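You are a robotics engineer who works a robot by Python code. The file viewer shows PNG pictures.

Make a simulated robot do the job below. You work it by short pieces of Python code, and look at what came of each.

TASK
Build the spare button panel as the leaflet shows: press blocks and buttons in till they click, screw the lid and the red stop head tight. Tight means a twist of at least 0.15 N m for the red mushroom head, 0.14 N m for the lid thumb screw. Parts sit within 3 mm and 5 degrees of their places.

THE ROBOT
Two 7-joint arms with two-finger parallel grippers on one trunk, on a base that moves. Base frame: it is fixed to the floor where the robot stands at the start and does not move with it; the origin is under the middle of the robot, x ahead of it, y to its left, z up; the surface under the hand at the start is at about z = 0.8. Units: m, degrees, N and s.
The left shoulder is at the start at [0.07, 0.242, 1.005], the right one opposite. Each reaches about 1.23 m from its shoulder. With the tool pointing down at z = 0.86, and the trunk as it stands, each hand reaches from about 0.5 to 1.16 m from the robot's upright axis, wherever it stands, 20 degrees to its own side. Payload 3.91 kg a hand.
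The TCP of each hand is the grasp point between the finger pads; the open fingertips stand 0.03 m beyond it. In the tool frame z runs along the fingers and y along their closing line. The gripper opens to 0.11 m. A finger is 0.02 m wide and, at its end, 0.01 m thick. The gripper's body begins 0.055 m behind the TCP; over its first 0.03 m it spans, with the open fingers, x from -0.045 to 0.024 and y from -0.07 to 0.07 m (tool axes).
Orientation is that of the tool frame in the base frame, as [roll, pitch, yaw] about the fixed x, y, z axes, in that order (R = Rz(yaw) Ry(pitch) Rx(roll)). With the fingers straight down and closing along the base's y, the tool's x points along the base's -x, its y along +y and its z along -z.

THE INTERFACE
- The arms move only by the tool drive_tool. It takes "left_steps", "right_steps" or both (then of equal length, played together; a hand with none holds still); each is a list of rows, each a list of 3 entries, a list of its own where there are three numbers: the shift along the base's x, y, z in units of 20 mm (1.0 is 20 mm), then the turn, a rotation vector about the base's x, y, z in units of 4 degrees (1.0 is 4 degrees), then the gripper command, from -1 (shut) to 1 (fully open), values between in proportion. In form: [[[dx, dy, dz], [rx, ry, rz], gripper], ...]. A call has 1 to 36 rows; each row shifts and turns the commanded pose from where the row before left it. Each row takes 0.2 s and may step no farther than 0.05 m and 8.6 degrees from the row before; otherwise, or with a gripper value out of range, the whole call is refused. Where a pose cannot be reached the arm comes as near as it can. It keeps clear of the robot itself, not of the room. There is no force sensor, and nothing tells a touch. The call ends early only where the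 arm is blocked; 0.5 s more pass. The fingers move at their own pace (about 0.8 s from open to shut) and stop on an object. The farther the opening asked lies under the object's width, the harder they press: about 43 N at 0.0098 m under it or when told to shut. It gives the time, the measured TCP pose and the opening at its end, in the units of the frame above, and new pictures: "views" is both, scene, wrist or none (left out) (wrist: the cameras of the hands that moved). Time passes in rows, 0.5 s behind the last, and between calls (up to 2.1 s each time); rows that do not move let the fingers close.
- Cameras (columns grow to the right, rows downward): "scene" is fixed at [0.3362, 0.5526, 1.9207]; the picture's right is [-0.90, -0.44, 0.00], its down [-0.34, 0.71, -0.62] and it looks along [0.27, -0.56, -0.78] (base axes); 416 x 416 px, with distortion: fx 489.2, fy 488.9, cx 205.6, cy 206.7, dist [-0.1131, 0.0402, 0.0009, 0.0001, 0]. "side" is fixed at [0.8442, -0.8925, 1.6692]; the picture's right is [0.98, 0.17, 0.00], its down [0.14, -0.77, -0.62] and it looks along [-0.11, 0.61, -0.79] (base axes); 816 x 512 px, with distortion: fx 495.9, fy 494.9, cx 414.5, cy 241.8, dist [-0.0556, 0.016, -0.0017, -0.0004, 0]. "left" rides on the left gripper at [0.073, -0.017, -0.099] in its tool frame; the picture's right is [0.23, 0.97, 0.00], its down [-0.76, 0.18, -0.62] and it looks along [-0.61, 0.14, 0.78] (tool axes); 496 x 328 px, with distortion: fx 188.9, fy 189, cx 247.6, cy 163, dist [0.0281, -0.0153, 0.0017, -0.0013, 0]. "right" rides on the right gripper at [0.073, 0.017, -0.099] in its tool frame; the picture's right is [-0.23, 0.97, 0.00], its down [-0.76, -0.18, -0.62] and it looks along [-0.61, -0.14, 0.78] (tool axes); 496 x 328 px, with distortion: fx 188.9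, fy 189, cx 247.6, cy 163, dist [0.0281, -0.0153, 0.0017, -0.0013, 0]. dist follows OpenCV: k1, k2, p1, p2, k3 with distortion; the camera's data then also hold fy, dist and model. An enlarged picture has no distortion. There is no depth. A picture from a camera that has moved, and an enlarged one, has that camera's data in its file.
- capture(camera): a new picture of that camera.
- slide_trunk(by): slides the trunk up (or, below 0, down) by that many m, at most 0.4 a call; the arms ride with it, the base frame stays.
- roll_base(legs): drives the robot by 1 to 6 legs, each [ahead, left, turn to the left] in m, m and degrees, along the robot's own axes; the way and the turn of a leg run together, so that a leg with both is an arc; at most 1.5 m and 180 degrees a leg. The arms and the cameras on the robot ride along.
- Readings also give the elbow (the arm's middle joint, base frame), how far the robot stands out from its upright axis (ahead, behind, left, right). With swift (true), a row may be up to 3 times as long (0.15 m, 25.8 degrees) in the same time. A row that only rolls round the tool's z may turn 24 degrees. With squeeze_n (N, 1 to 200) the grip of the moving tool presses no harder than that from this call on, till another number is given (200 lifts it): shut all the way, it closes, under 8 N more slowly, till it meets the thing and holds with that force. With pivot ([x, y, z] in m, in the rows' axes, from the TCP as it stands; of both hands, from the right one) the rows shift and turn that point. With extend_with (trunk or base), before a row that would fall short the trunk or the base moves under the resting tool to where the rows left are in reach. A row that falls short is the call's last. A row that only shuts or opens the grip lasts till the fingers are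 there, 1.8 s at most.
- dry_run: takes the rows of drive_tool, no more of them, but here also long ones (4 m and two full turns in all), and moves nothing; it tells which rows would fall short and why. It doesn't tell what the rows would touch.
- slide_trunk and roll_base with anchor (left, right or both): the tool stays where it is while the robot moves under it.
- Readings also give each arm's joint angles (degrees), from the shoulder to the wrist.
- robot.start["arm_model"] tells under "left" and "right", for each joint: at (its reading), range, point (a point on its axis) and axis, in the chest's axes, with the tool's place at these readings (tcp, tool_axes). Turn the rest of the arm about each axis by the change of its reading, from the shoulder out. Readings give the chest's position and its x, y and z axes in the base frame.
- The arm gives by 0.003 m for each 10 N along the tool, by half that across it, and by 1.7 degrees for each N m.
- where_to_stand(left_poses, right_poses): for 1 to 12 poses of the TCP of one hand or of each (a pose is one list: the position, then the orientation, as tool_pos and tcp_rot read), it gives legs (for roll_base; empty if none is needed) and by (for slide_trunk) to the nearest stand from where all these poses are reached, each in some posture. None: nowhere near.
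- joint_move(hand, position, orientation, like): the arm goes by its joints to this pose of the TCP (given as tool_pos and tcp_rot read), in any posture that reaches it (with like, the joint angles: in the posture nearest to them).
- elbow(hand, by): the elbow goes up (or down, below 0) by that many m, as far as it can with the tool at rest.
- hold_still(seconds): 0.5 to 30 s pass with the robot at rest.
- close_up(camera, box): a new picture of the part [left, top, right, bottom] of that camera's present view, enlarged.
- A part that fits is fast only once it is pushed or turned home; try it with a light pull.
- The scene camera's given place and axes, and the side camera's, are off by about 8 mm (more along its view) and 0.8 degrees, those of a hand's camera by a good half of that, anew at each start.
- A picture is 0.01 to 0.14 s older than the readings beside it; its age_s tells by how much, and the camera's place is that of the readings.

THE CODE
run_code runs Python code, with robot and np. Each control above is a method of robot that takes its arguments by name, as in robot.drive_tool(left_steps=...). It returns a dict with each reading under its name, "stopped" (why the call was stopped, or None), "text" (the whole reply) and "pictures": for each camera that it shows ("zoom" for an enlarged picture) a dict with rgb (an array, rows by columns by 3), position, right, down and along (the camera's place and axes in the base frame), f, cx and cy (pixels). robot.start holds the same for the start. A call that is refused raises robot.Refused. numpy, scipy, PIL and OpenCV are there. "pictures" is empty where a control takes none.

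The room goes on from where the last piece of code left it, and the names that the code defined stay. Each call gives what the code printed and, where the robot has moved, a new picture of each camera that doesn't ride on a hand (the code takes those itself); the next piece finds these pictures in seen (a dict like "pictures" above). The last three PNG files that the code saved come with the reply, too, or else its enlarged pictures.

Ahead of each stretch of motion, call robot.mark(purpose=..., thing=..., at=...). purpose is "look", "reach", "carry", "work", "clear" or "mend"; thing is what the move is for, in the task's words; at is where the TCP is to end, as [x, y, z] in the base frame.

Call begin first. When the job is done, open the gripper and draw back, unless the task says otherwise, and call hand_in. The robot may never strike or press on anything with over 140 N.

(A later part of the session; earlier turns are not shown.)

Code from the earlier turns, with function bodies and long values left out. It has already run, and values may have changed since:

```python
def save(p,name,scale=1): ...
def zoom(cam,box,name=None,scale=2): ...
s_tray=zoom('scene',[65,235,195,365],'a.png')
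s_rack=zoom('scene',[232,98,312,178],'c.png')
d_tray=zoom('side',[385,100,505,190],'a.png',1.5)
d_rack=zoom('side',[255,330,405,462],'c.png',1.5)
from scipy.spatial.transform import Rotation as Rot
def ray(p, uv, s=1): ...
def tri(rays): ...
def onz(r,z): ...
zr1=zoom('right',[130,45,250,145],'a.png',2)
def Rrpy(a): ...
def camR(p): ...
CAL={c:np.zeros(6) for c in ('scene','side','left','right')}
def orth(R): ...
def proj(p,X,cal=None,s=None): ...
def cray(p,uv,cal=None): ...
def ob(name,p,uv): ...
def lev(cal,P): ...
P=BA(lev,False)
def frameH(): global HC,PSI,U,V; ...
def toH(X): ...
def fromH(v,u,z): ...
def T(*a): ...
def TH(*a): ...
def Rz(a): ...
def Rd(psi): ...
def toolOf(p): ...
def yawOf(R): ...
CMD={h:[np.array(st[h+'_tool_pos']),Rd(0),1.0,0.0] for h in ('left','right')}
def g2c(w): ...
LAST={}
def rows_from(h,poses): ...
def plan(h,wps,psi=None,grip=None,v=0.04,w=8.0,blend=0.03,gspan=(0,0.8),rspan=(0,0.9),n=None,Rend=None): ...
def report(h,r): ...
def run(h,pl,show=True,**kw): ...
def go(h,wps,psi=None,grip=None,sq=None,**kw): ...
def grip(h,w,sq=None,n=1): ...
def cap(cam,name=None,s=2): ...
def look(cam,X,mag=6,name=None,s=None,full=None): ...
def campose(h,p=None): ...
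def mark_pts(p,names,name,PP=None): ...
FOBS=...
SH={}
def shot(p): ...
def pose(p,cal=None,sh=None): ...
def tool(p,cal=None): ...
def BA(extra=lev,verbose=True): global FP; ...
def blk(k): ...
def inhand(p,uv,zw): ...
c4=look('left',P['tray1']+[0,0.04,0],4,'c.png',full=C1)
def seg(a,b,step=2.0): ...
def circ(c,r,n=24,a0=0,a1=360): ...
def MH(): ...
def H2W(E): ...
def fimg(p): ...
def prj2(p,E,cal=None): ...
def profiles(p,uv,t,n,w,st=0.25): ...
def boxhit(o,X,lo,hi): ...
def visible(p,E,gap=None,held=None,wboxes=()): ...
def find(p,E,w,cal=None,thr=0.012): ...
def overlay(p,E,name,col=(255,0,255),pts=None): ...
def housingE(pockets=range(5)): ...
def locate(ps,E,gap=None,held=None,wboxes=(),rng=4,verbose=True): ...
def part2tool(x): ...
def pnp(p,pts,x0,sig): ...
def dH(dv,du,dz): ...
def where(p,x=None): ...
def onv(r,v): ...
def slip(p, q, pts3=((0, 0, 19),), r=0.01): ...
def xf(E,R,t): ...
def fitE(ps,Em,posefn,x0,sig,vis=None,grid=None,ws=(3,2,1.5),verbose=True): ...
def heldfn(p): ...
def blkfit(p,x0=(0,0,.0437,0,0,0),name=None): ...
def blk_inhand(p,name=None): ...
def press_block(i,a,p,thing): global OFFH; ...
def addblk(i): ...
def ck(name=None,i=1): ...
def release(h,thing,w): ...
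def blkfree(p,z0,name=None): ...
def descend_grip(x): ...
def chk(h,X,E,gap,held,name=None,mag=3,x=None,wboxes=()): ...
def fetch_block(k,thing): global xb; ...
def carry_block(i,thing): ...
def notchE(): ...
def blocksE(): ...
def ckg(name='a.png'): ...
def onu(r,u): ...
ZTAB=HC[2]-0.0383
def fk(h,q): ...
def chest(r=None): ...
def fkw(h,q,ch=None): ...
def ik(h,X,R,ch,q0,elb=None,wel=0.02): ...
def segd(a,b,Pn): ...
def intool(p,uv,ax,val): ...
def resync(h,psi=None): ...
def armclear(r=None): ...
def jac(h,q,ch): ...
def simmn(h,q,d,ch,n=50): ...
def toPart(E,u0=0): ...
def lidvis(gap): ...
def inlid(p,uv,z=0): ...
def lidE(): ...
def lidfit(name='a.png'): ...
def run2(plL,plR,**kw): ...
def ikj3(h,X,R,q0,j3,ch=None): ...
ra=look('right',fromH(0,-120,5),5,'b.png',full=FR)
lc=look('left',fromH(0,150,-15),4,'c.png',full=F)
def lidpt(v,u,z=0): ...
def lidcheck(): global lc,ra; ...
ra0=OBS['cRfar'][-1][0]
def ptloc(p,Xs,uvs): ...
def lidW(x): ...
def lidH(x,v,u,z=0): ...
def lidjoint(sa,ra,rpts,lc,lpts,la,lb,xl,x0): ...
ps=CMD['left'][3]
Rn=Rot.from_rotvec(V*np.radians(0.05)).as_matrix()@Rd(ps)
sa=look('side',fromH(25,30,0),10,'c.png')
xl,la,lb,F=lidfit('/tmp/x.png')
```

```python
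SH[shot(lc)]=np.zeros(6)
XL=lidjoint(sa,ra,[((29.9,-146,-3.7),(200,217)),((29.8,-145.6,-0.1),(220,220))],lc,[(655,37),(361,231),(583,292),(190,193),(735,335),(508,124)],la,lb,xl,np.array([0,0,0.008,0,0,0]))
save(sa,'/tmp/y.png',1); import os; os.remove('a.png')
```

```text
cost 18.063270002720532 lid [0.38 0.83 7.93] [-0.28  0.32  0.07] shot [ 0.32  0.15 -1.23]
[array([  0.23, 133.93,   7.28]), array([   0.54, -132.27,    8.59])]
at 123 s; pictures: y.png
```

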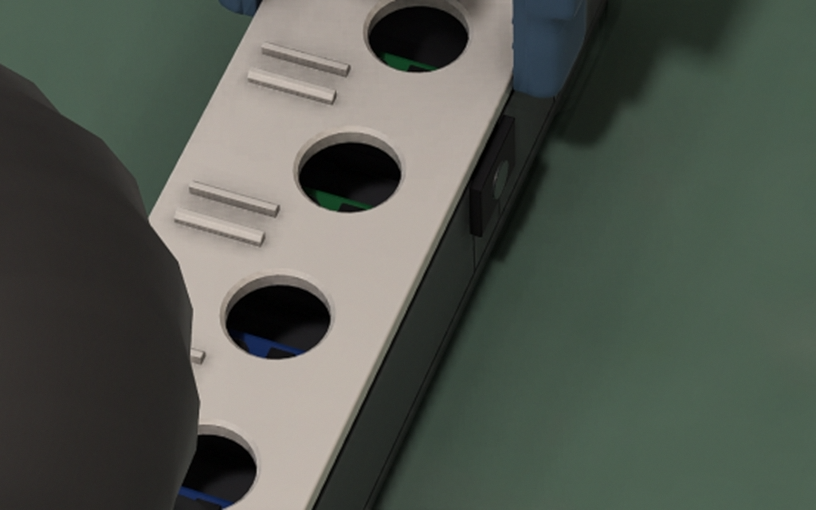

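```python
p0=CMD['left'][0]
go('left',[p0+dH(-0.2,-0.8,-0.3),p0+dH(-0.2,-0.8,-2.6)],n=4,blend=0.0003)
lidcheck(); sa=look('side',fromH(25,30,0),10,'c.png')
xl,la,lb,F=lidfit('/tmp/x.png'); campose('left',F)
save(ra,'a.png',2);save(lc,'b.png',2);save(sa,'c.png',1.5)
```

```text
left t=123.9 pos=[ 0.6845 -0.2046  0.8702] d(mm)=[ 1.   0.8 -0.4] drot=[ 0.05 -0.01  0.31] gap=0.0594 stop=None
  fit n=245/260 med=0.19px x=[ 1.02 -0.31 24.7 ] [-0.   -0.27 -0.32]
  cam-derived [ 0.6854 -0.205   0.8705] d(mm)=[ 1.91  0.38 -0.08] drot=[0.1  0.03 0.26]
at 124 s; pictures: scene, side, a.png, b.png, c.png
```

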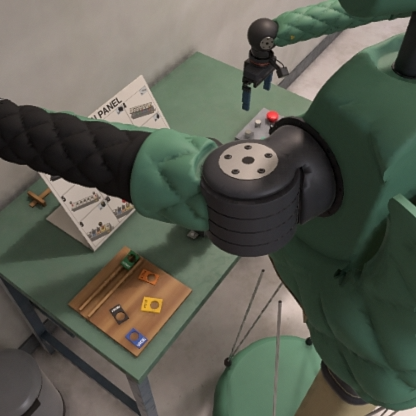

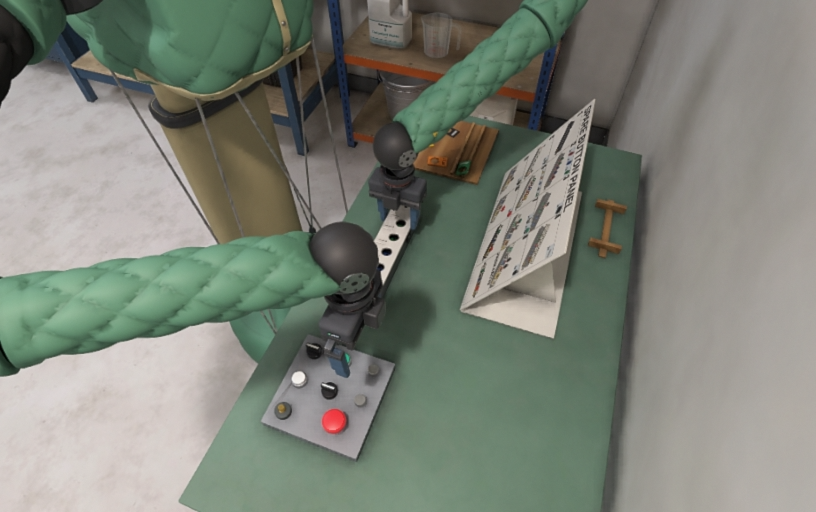

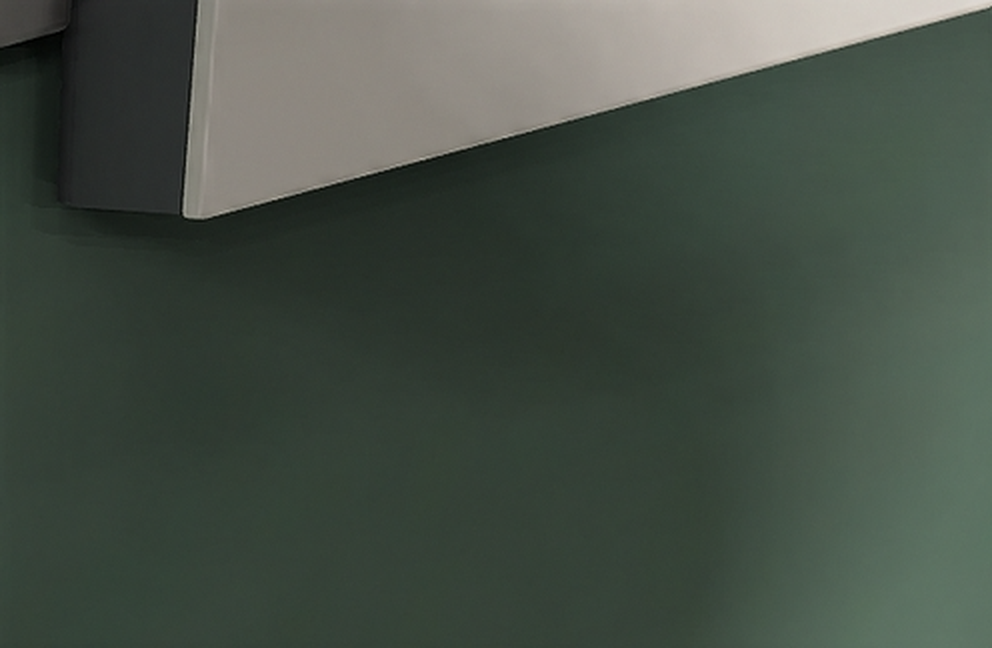

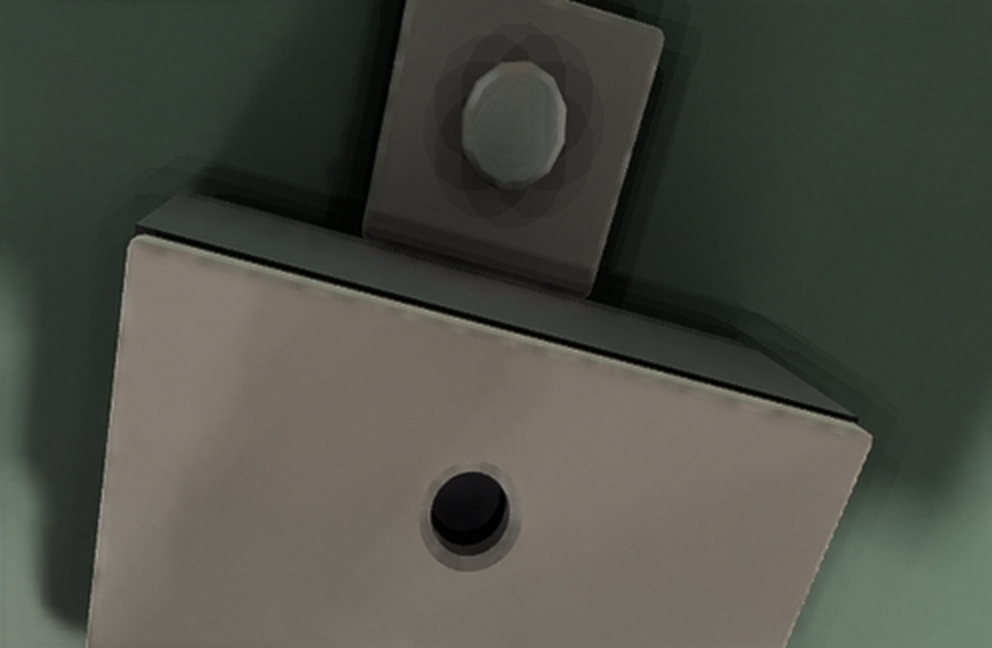

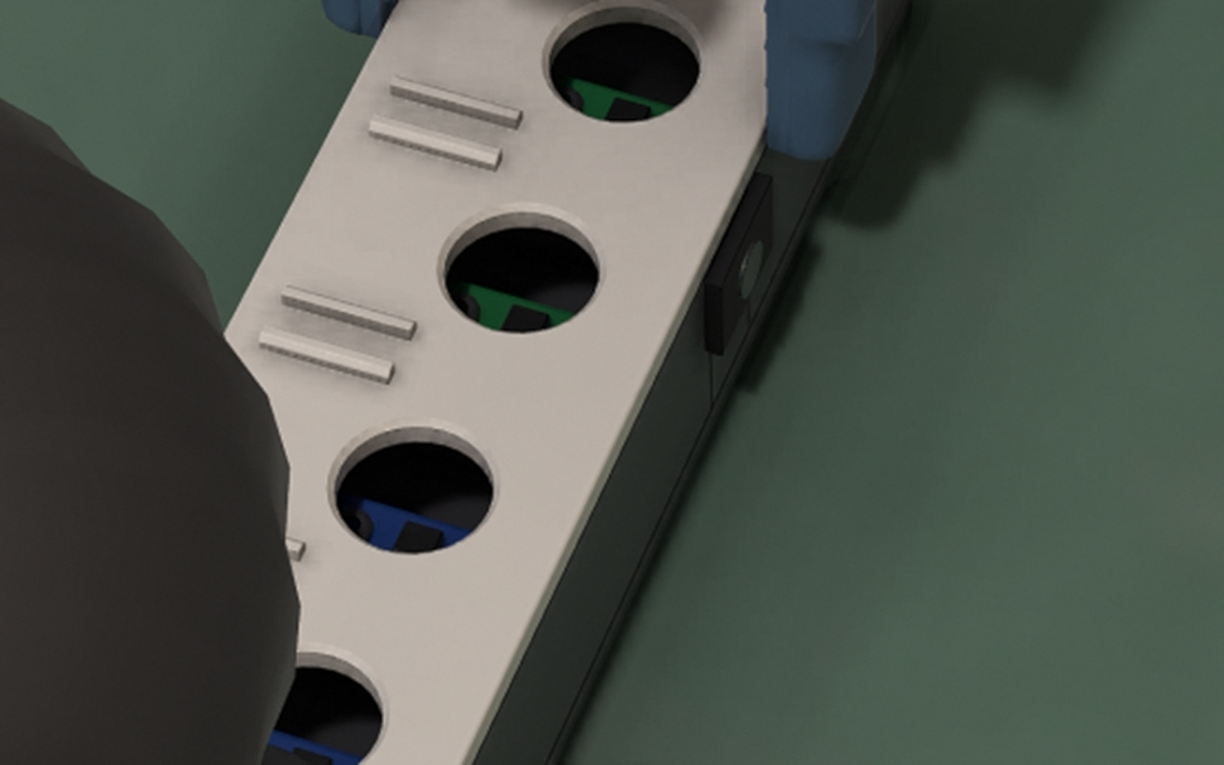

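```python
robot.mark(purpose='clear',thing='lid',at=[0.80,0.07,0.95])
grip('left',0.072)
lidcheck(); save(ra,'a.png',2);save(lc,'b.png',2)
p0=CMD['left'][0]
pl=plan('left',[p0+[0,0,0.075],[0.82,0.05,0.95]],-60,0.06,Rend=Rd(-60),rspan=(0.3,1),gspan=(0.4,1))
print(robot.dry_run(left_steps=rows_from('left',pl[0]))['text'])
```

```text
left t=124.4 pos=[ 0.6867 -0.2051  0.87  ] d(mm)=[ 3.2  0.3 -0.6] drot=[ 0.34 -0.06  0.21] gap=0.0722 stop=None
every row is in reach
at 124 s; pictures: scene, side, a.png, b.png
```

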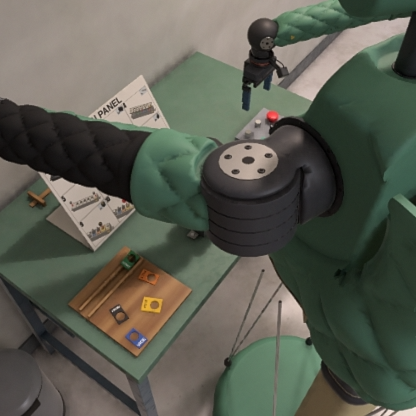

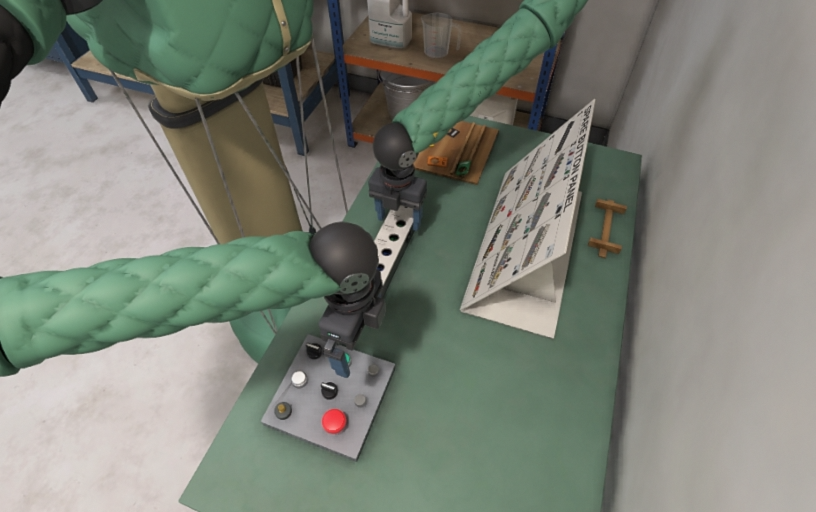

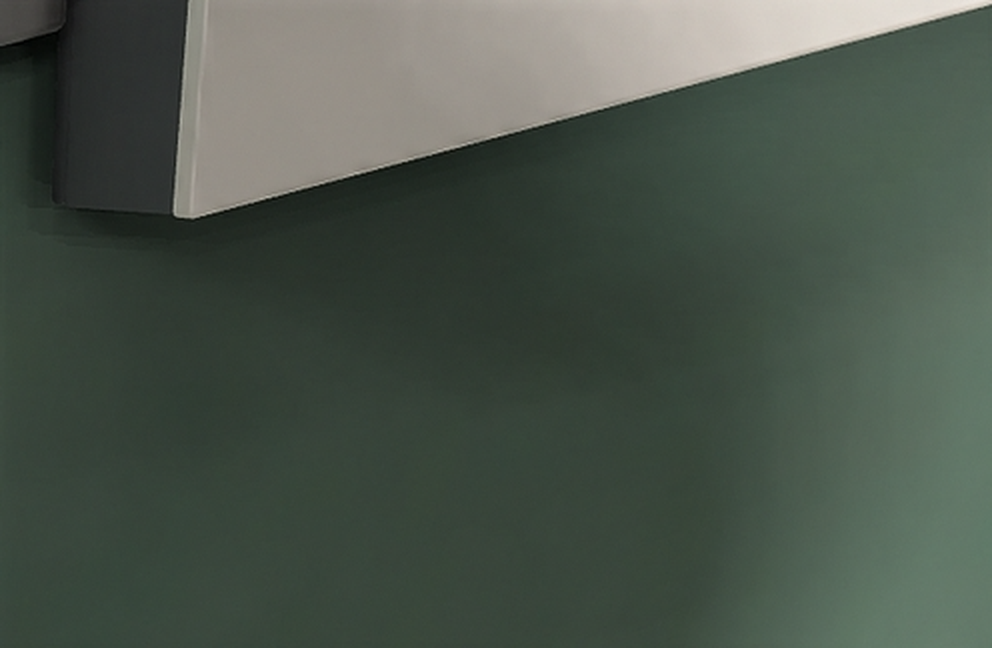

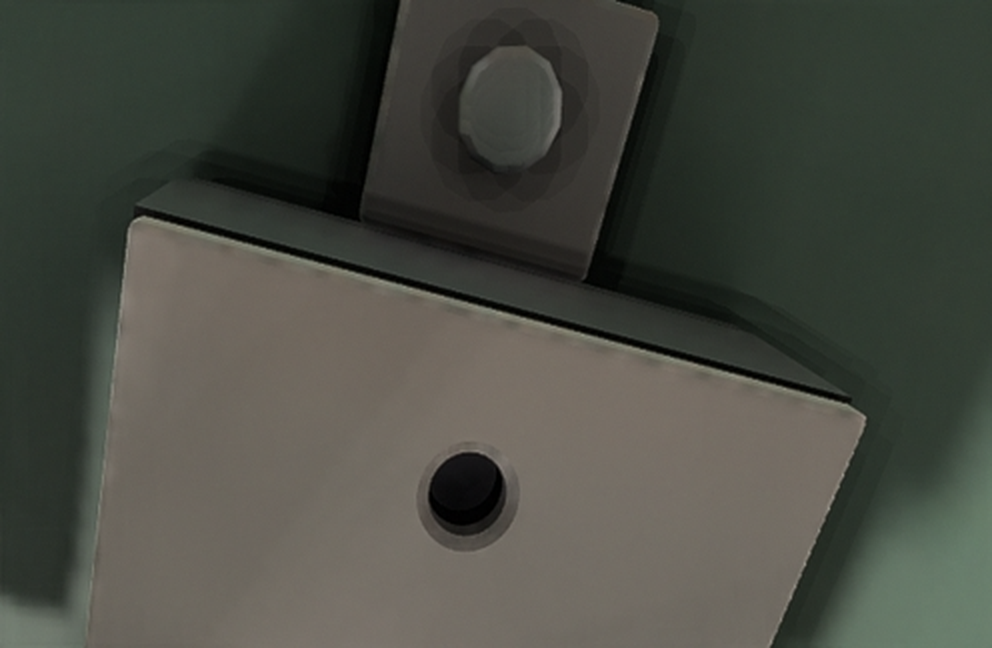

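```python
ZT=np.mean([P['tray%d'%i][2] for i in (1,2,3,4)]); ZTAB=HC[2]-0.0383
# corners: (text end left, text end right, hole end right, hole end left) as the text is read
PL={'green':([(361,177),(417,220),(483,139),(428,94)],[(829,516),(737,525),(701,633),(796,625)]),
    'orange':([(507,214),(474,269),(577,311),(610,254)],[(619,561),(629,491),(472,479),(461,549)]),
    'yellow':([(511,389),(490,476),(610,490),(629,404)],[(515,394),(498,312),(347,324),(364,406)]),
    'black':([(352,434),(289,473),(349,565),(415,523)],[(678,316),(735,269),(615,210),(560,258)]),
    'blue':([(478,718),(532,658),(441,587),(388,643)],[(398,125),(363,179),(497,212),(531,157)])}
PC={}
for k,(a,b) in PL.items():
    C=[];es=[]
    for ua in a:
        c=[T((s_tray,ua),(d_tray,ub)) for ub in b]; c=[x for x in c if abs(x[0][2]-ZT-0.005)<0.008]; c.sort(key=lambda x:x[1][0]+abs(x[0][2]-ZT-0.004)*100); C.append(c[0][0]); es.append(c[0][1][0])
    C=np.array(C);PC[k]=C; up=(C[2]+C[3]-C[0]-C[1])/2; w=(C[1]+C[2]-C[0]-C[3])/2
    print(k,es,C.mean(0),'z',((C[:,2]-ZT)*1000).round(1),'L',round(np.linalg.norm(up)*1000,1),'W',round(np.linalg.norm(w)*1000,1),'up dir',round(np.degrees(np.arctan2(up[1],up[0])),1))
print('ribs',[T((s_tray,a),(d_tray,b))[0]-[0,0,ZT] for a,b in [((503,147),(662,617)),((159,515),(855,195)),((104,474),(944,215))]])
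pz=look('scene',PC['green'].mean(0),12,'a.png')
```

```text
Traceback (most recent call last):
  File "code79", line 13, in <module>
    c=[T((s_tray,ua),(d_tray,ub)) for ub in b]; c=[x for x in c if abs(x[0][2]-ZT-0.005)<0.008]; c.sort(key=lambda x:x[1][0]+abs(x[0][2]-ZT-0.004)*100); C.append(c[0][0]); es.append(c[0][1][0])
                                                                                                                                                                  ~^^^
IndexError: list index out of range
at 124 s; pictures: none, as the robot has not moved
```

```python
for k,(a,b) in PL.items():
    C=np.array([onz(cray(s_tray,uv),ZT+0.0035) for uv in a]);D=np.array([onz(cray(d_tray,uv),ZT+0.0035) for uv in b]);PC[k]=C; up=(C[2]+C[3]-C[0]-C[1])/2; w=(C[1]+C[2]-C[0]-C[3])/2
    print(k,C.mean(0),D.mean(0),'L',round(np.linalg.norm(up)*1000,1),'W',round(np.linalg.norm(w)*1000,1),'up dir',round(np.degrees(np.arctan2(up[1],up[0])),1))
print('ribs',[T((s_tray,a),(d_tray,b))[0]-[0,0,ZT] for a,b in [((503,147),(662,617)),((159,515),(855,195)),((104,474),(944,215))]])
pz=look('scene',PC['green'].mean(0),12,'a.png')
py=look('scene',PC['yellow'].mean(0),12,'b.png')
```

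```text
green [0.8077 0.0158 0.811 ] [0.8048 0.0268 0.811 ] L 47.6 W 33.6 up dir -95.1
orange [0.7368 0.0377 0.811 ] [0.7363 0.0388 0.811 ] L 48.1 W 29.1 up dir -177.8
yellow [0.6901 0.1049 0.811 ] [0.6904 0.1056 0.811 ] L 48.2 W 38.2 up dir -161.6
black [0.7513 0.1629 0.811 ] [0.7511 0.1634 0.811 ] L 47.8 W 29.2 up dir 152.2
blue [0.6807 0.1986 0.811 ] [0.6805 0.1997 0.811 ] L 47.0 W 29.6 up dir -12.4
ribs [array([ 0.7772, -0.0013,  0.008 ]), array([0.8135, 0.2033, 0.008 ]), array([0.8427, 0.1982, 0.008 ])]
at 124 s; pictures: a.png, b.png
```

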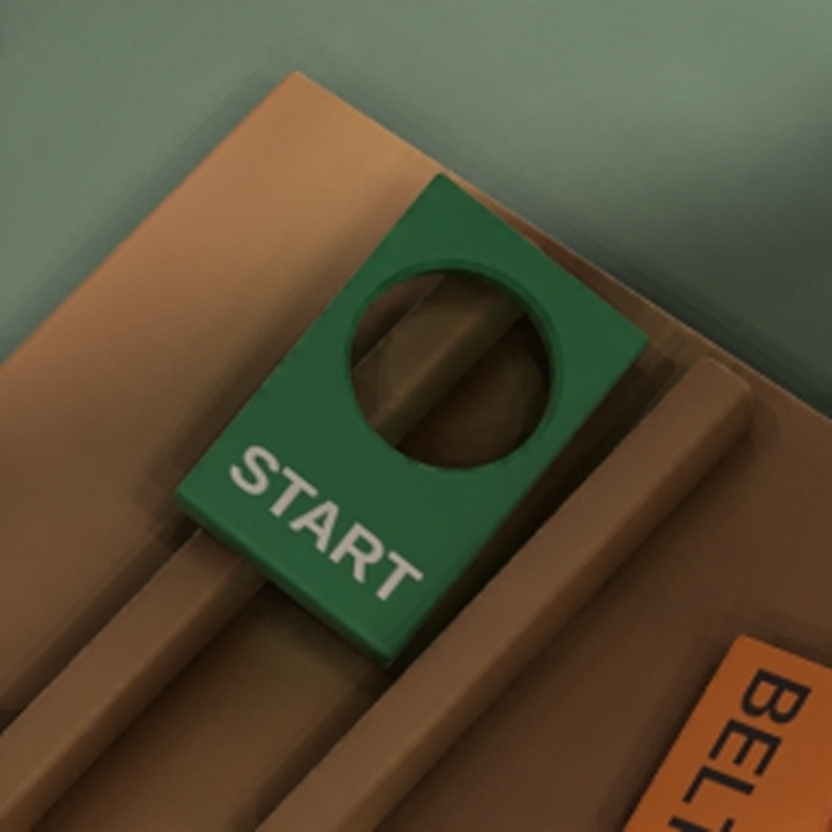

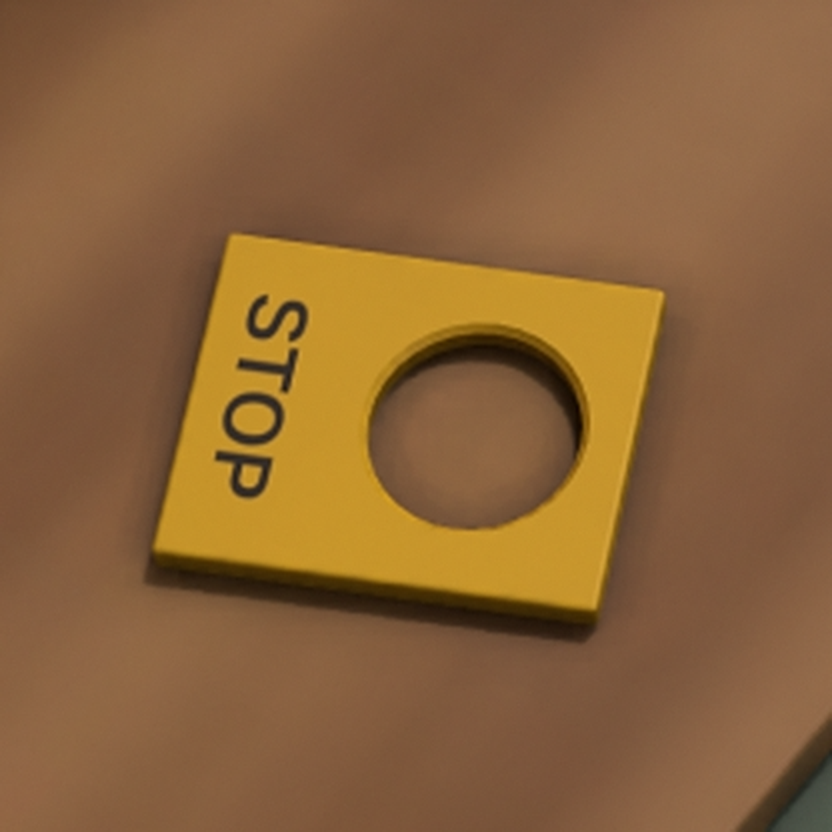

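```python
C=[]
for a,b,c in [((176,492),(829,516),(750,310)),((388,657),(737,525),(816,159)),((651,338),(701,633),(581,137)),((440,173),(796,625),(521,292))]:
    X,e=T((pz,a),(d_tray,b),(c4,c)); C.append(X); print(X,(X[2]-ZT)*1000,e)
C=np.array(C);PC['green']=C; up=(C[2]+C[3]-C[0]-C[1])/2; w=(C[1]+C[2]-C[0]-C[3])/2; nn=np.cross(w,up);nn/=np.linalg.norm(nn)
print(np.linalg.norm(up),np.linalg.norm(w),up/np.linalg.norm(up),nn,np.degrees(np.arccos(nn[2])))
c0,Rc0=chest()
for back in (0.12,0.2):
    ch=(c0-Rc0[:,0]*back,Rc0); print('back',back)
    for X,ps,j7 in ((PC['blue'].mean(0)+[0,0,.09],-102,0),(PC['yellow'].mean(0)+[0,0,.03],-72,0),(PC['green'].mean(0)+[0,0,.03],-185,-90),(fromH(0,84,35),-100,30),(fromH(0,-86,35),-100,30),(fromH(0,-86,35),-280,-150),(fromH(0,42,35),-280,-150)):
        q,e=ikj3('left',X,Rd(ps),np.array([70,40,-110,120,60,-65,j7],float),-115,ch); print('  L',X.round(2),ps,q.round(0),e)
    for X in (fromH(0,84,45),fromH(-40,-372,20),fromH(80,-372,20)):
        q,e=ikj3('right',X,Rd(PSI),np.array(LAST['right_joint angles']),-100,ch); print('  R',q.round(0),e)
```

```text
[0.8205 0.0419 0.8232] 15.647232765283569 [0.3, 0.6, 0.5]
[0.7936 0.0445 0.8118] 4.272316952892541 [0.4, 0.9, 0.9]
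[ 0.7886 -0.0031  0.8128] 5.220475091885279 [0.2, 0.3, 0.2]
[ 0.8158 -0.0056  0.8242] 16.669604235211466 [0.2, 1.2, 1.2]
0.04780578648708562 0.029491658240293154 [-0.102  -0.9946  0.0206] [-0.3831  0.0584  0.9219] 22.799214793514963
back 0.12
  L [0.68 0.2  0.9 ] -102 [  66.   83. -115.  136.   49.  -61.   -6.] 0.0
  L [0.69 0.1  0.84] -72 [  64.   67. -115.  129.   47.  -62.   33.] 0.0
  L [0.8  0.02 0.85] -185 [  73.   59. -115.  116.   62.  -60.  -87.] 0.0
  L [ 0.68 -0.21  0.87] -100 [  76.   32. -115.  113.   65.  -66.   20.] 0.0
  L [ 0.65 -0.38  0.87] -100 [  79.   14. -115.   97.   74.  -65.   20.] 0.0
  L [ 0.65 -0.38  0.87] -280 [  79.   14. -115.   97.   74.  -65. -160.] 0.0
  L [ 0.68 -0.25  0.87] -280 [  77.   27. -115.  110.   67.  -66. -160.] 0.0
  R [  65.   25. -100.  109. -119.   79. -112.] 0.0
  R [  68.   59. -100.   99. -108.   64. -154.] 0.0
  R [  70.   47. -100.   84. -102.   65. -160.] 0.0
back 0.2
  L [0.68 0.2  0.9 ] -102 [  72.   77. -115.  130.   57.  -62.  -10.] 0.0
  L [0.69 0.1  0.84] -72 [  69.   63. -115.  122.   56.  -60.   28.] 0.0
  L [0.8  0.02 0.85] -185 [  76.   54. -115.  107.   69.  -59.  -94.] 0.0
  L [ 0.68 -0.21  0.87] -100 [  79.   30. -115.  104.   71.  -64.   11.] 0.0
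  L [ 0.65 -0.38  0.87] -100 [  80.   12. -115.   87.   80.  -63.   10.] 0.0
  L [ 0.65 -0.38  0.87] -280 [  80.   12. -115.   87.   80.  -63. -170.] 0.0
  L [ 0.68 -0.25  0.87] -280 [  79.   25. -115.  100.   73.  -63. -168.] 0.0
  R [  68.   23. -100.  100. -114.   76. -119.] 0.0
  R [  70.   52. -100.   88. -103.   64. -161.] 0.0
  R [  72.   40. -100.   70.  -96.   65. -168.] 0.0
at 124 s; pictures: none, as the robot has not moved
```

```python
go('left',[CMD['left'][0]+[0,0,0.08]],Rend=Rd(CMD['left'][3]),v=0.035)
robot.mark(purpose='reach',thing='lid thumb screw',at=[float(P['scr1'][0]),float(P['scr1'][1]),0.857])
r=robot.roll_base(legs=[[-0.12,0,0]]); LAST.update(r); print(r['robot x, y, heading'],r['stopped'])
resync('left');resync('right')
s1=P['scr1']
plL=plan('left',[[0.79,0.09,0.97]],-150,0.06,v=0.04)
plR=plan('right',[[s1[0],s1[1],0.95],[s1[0],s1[1],0.885]],PSI,0.034,n=len(plL[0]),blend=0.04)
print(robot.dry_run(left_steps=rows_from('left',plL[0]),right_steps=rows_from('right',plR[0]))['text'])
r=run2(plL,plR); print(r['right_joint angles'],r['left_joint angles'])
FR=cap('right','a.png');campose('right',FR)
rs=look('right',s1+[0,0,-0.005],4,'b.png',full=FR)
ss=look('side',fromH(0,-120,0),10,'c.png')
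```

```text
left t=125.6 pos=[ 0.6861 -0.2038  0.9506] d(mm)=[2.6 1.6 0. ] drot=[ 0.3  -0.05  0.21] gap=0.0722 stop=None
[0.1681, 0.037, -30.5] None
left [ 0.5819 -0.1443  0.9516] -100.25953941884505 -100.25953941884505 -100.10000000000001
right [ 0.5905 -0.5026  0.9998] -9.9195385285504 -9.9195385285504 -9.899476396705277
every row is in reach
left t=131.2 pos=[0.7905 0.0905 0.9677] d(mm)=[ 0.5  0.5 -2.3] drot=[ 0.1  -0.17  0.2 ] gap=0.0603 stop=None
right t=131.2 pos=[ 0.7055 -0.551   0.8861] d(mm)=[0.4 0.8 1.1] drot=[-0.    0.    0.03] gap=0.0336 stop=None
[70.7, 44.7, -98.3, 95.5, -107.1, 69.7, -145.6] [88.5, 71.9, -121.2, 130.3, 66.6, -66.0, -55.8]
  cam-derived [ 0.7048 -0.5515  0.8863] d(mm)=[-0.38  0.32  1.26] drot=[ 0.08 -0.09 -0.07]
at 131 s; pictures: scene, side, a.png, b.png, c.png
```

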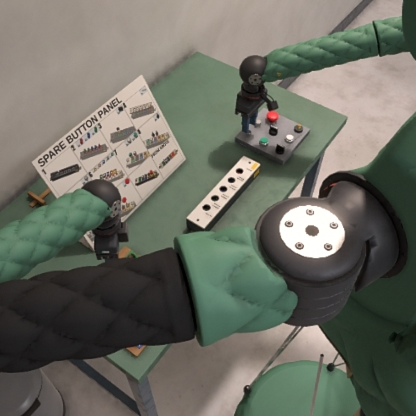

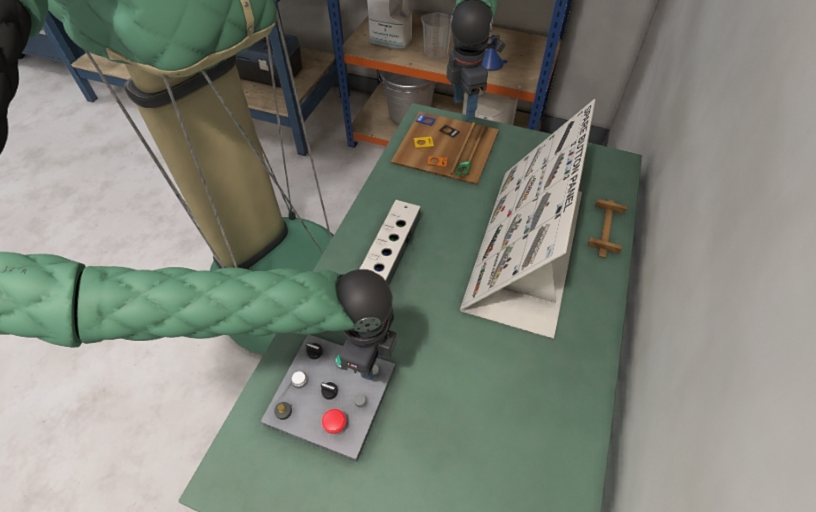

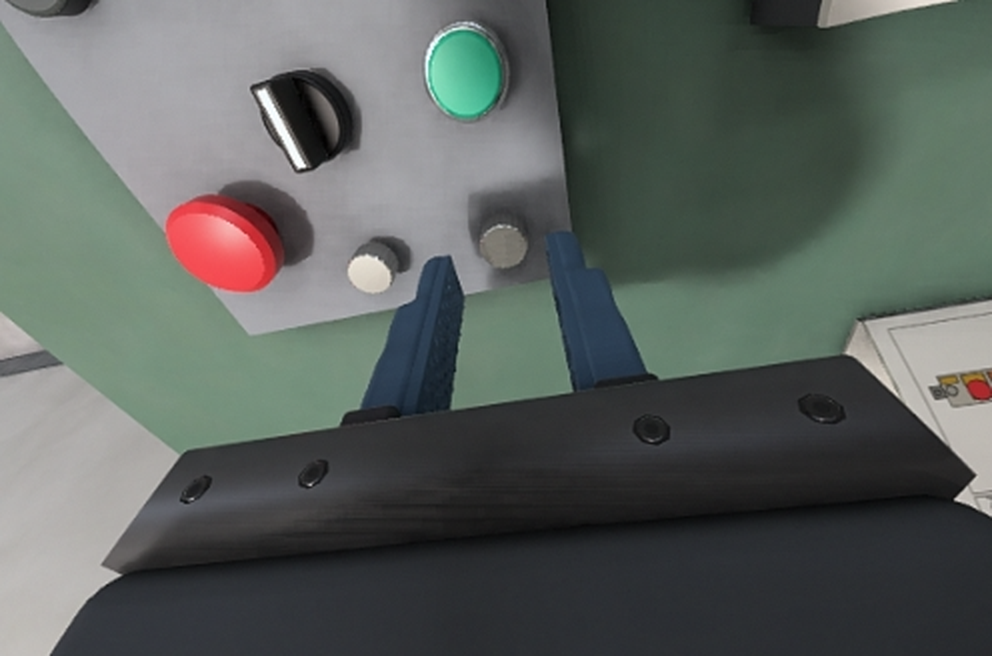

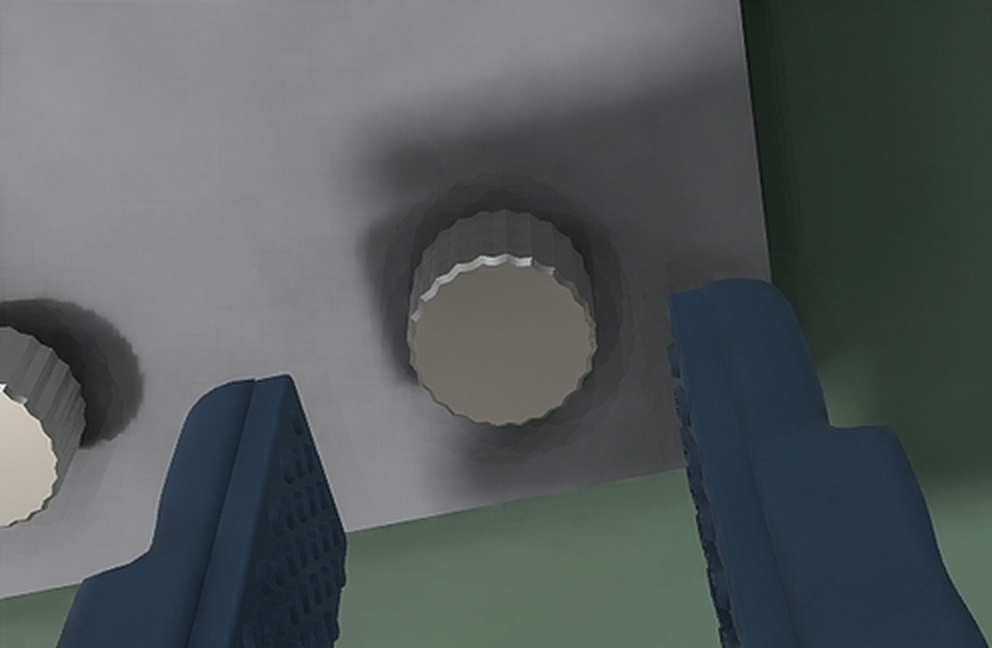

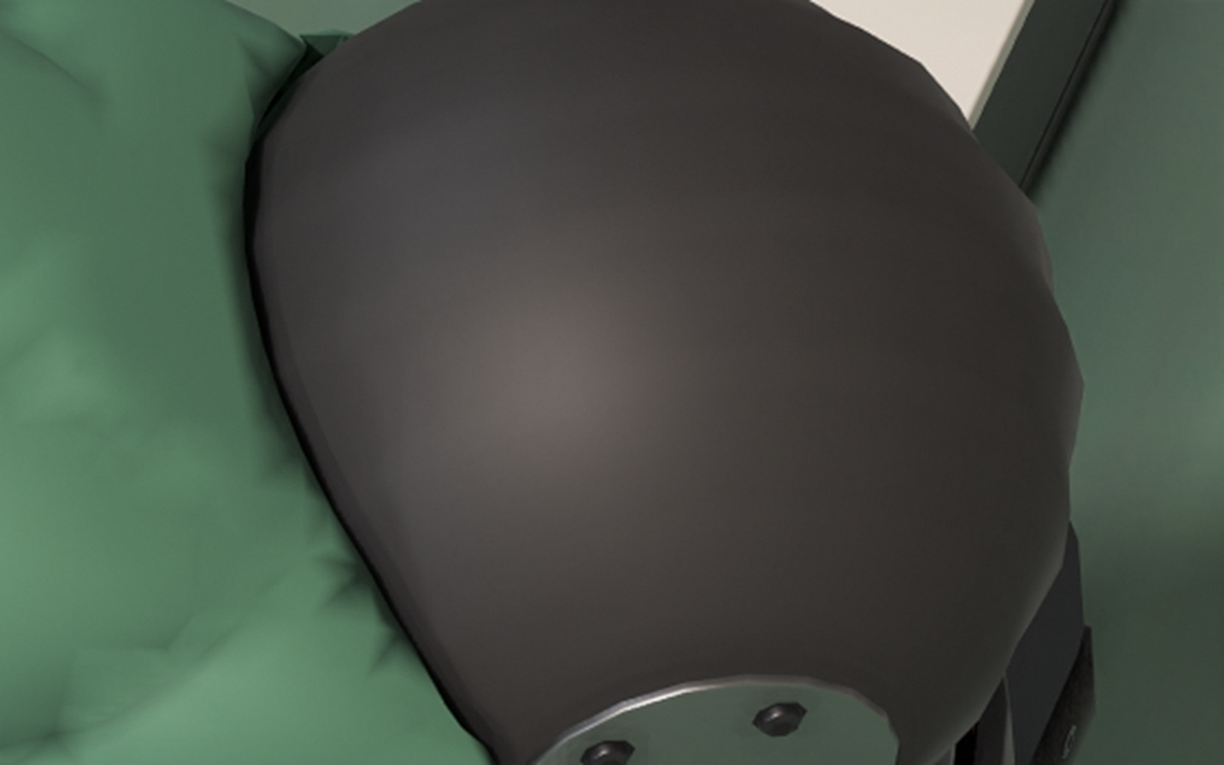

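```python
r1=look('right',fromH(85,-365,-10),3,'a.png',full=FR)
r2=look('right',fromH(19,-285,-5),2.6,'b.png',full=FR)
r3=look('right',fromH(30,-140,-15),4,'c.png',full=FR)
for p,n in ((r1,'a.png'),(r2,'b.png'),(r3,'c.png')): mark_pts(p,P.keys(),n)
print(proj(rs,P['scr1']))
```

```text
rack1 [419.8 440.2]; scr2 [770.2 260.6]; 
green [747.4 201. ]; scr1 [846.1 636.5]; 
cRfar [524.9 134. ]; 
[495.8118 347.1095]
at 131 s; pictures: a.png, b.png, c.png
```

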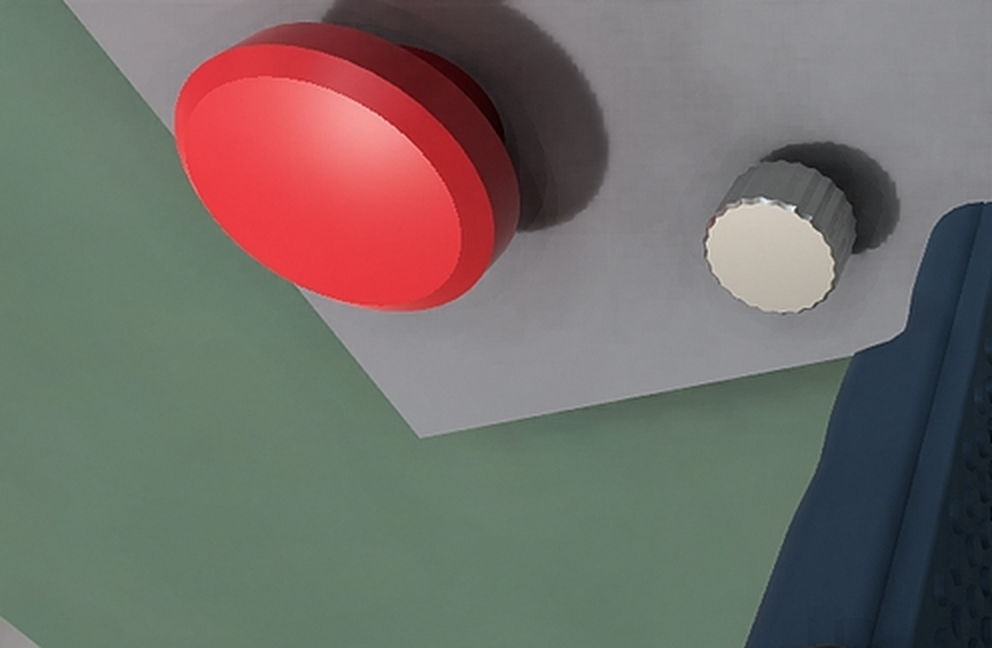

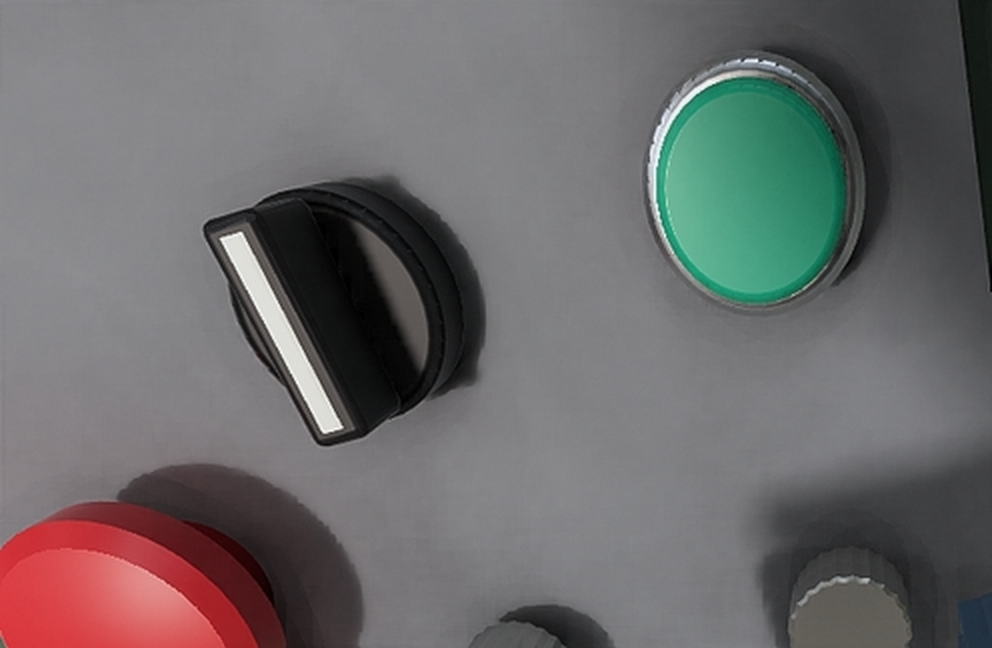

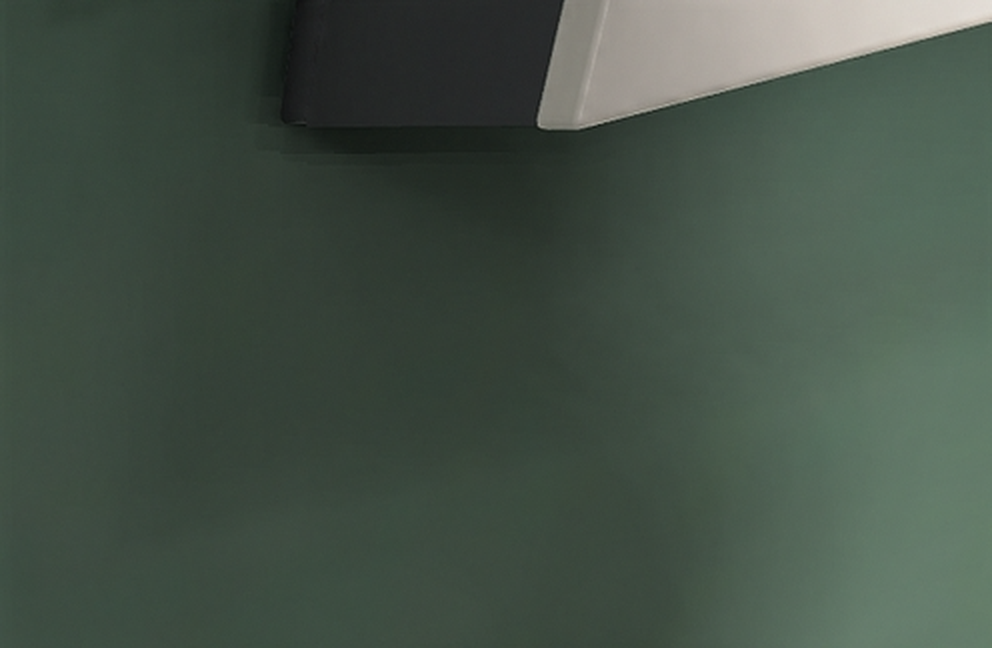

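```python
ob('rack1',r1,(420,437));ob('scr2',r1,(770,258));ob('green',r2,(751,196));ob('scr1',rs,(502,344))
for p,a,b in ((r2,(231,233),(333,432)),(s_rack,(466,321),(402,289)),(d_rack,(572,311),(640,335)),(zr1,(511,378),(525,446))): ob('sel2n',p,a);ob('sel2f',p,b)
for p,a,b in ((s_rack,(537,513),(470,477)),(d_rack,(488,82),(552,105)),(zr1,(664,163),(675,250))): ob('sel1n',p,a);ob('sel1f',p,b)
FOBS+=[(rs,(291,375),-1,1,.0336),(rs,(667,296),1,1,.0336),(rs,(346,582),-1,-1,.0336)]
HC0,PSI0=HC.copy(),PSI
BA()
for k in ['scr1','scr2','green','white','stud','sel1n','sel1f','sel2n','sel2f','rack1','rack3']: print(k,toH(P[k]).round(1))
t,R=tool(rs); print('screw top in tool',R.T@(P['scr1']-t)*1000)
zt=P['scr1'][2]
print([np.linalg.norm(onz(cray(rs,uv),zt-0.0005)-P['scr1']).round(4) for uv in [(407,342),(598,346),(506,427)]])
def onr(r,c,rad):
    o,d=r; a=d[:2]@d[:2]; b=2*(o-c)[:2]@d[:2]; cc=(o-c)[:2]@(o-c)[:2]-rad**2; s=(-b-np.sqrt(max(b*b-4*a*cc,0)))/(2*a); return o+s*d
print('knob bottom',toH(onr(cray(rs,(505,209)),P['scr1'],0.009)),toH(onr(cray(r1,(790,160)),P['scr2'],0.009)),toH(onr(cray(s_rack,(165,405)),P['scr1'],0.009)))
```

```text
cost 99.66754462353586 FP [10.0706 29.8165  0.9351]
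scene [-0.36 -4.28 -1.57] [-0.44  0.48 -0.19]
side [ -7.62   0.16 -10.75] [-0.12  0.2  -0.  ]
left [-0.18 -3.31  6.98] [-0.34 -0.24  0.01]
right [-1.55  1.4   4.3 ] [ 0.56 -0.39 -0.45]
left [ 0.6078 -0.2561  0.9942] [ 1.69  0.71 -0.34] [ 0.01 -0.01 -0.  ]
left [ 0.6814 -0.1303  0.9817] [-0.66 -0.89 -0.24] [-0.01  0.01  0.02]
left [0.7517 0.0319 1.0288] [0.05 0.01 0.1 ] [-0.01 -0.   -0.02]
left [0.8202 0.1875 1.2018] [-0.18  0.06  0.22] [-0.   -0.01 -0.01]
right [ 0.5043 -0.4461  1.2403] [0.63 0.58 0.28] [-0.01  0.01  0.01]
right [ 0.6264 -0.5331  1.0994] [-1.28 -0.08 -0.03] [0.   0.03 0.02]
right [ 0.6356 -0.5223  0.9852] [-0.01 -0.32 -0.1 ] [-0.03 -0.01  0.02]
big p2 far- [3.5, 0.6]
big p3 far- [5.1, 0.6, 0.4]
big p3 near+ [4.6, 1.5, 2.1]
big p4 far- [5.1, 0.2, 0.7]
big p4 near+ [3.9, 0.6]
big p5 near+ [4.3, 0.2, 0.4]
fing [[-0.0, -0.0], [0.0, 2.0], [2.0, -1.0], [-2.0, 4.0], [0.0, 1.0], [-1.0, -3.0], [0.0, -3.0], [-0.0, -1.0], [2.0, 0.0], [1.0, 1.0], [1.0, 0.0], [-1.0, 3.0], [-2.0, 0.0], [-1.0, 0.0], [2.0, -32.0]]
HC [ 0.6694 -0.2908  0.84  ] -9.878495337850028
scr1 [  79.4 -250.5   -1.4]
scr2 [  79.4 -310.5   -1.4]
green [  19.1 -250.1   -3.8]
white [ -40.6 -310.2   -2.8]
stud [ -40.4 -371.2    3.7]
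sel1n [ -52.5 -250.2    6.8]
sel1f [ -28.6 -250.7    7.8]
sel2n [   8.  -310.5    7. ]
sel2f [  31.2 -310.5    7.4]
rack1 [ 109.2 -400.1  -19. ]
rack3 [ -70.1 -220.5  -18.9]
screw top in tool [ 0.2565  0.5634 47.5358]
[np.float64(0.0099), np.float64(0.0102), np.float64(0.0102)]
knob bottom [  70.7459 -248.1191  -15.5075] [  70.9162 -307.4867  -15.3254] [  74.3153 -243.1217  -14.3838]
at 131 s; pictures: none, as the robot has not moved
```

```python
FOBS.pop(); BA(verbose=False)
t,R=tool(rs); xs_=R.T@(P['scr1']-t); print(xs_*1000, CAL['right'][:3]*1000)
p0=CMD['right'][0]; d=CMD['right'][1]@(xs_-[0,0,0.0188])
go('right',[p0+[d[0],d[1],-0.01],p0+d],v=0.012,blend=0.004)
grip('right',0)
FR=cap('right');rs2=look('right',P['scr1']+[0,0,-0.005],4,'a.png',full=FR)
robot.mark(purpose='carry',thing='lid thumb screw',at=[float(b) for b in fromH(0,-133.1,40)])
tg=fromH(0,-133.3,4+14+22+4+18.8); p0=CMD['right'][0]
go('right',[[p0[0],p0[1],tg[2]+0.012],tg+[0,0,0.012],tg],PSI+30,v=0.025,blend=[0.015,0.012],rspan=(0.3,1))
print(LAST['right_joint angles'])
FR=cap('right');rs3=look('right',fromH(0,-133,15),2.5,'b.png',full=FR)
sc=look('scene',fromH(0,-133,20),14,'c.png')
```

```text
[ 0.1569  0.4283 47.2749] [-1.6054  1.5615  4.0559]
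right t=132.5 pos=[ 0.7067 -0.5534  0.8565] d(mm)=[ 1.6 -2.  -0. ] drot=[-0.    0.    0.13] gap=0.0336 stop=None
right t=133.0 pos=[ 0.7072 -0.5536  0.856 ] d(mm)=[ 2.1 -2.2 -0.5] drot=[-0.1   0.02  0.13] gap=0.0184 stop=None
right t=135.7 pos=[ 0.6465 -0.4232  0.9045] d(mm)=[-0.2 -1.   1.7] drot=[ 0.19  0.07 -0.05] gap=0.0184 stop=None
[71.9, 44.1, -102.7, 111.1, -112.5, 71.6, -158.4]
at 136 s; pictures: scene, side, a.png, b.png, c.png
```

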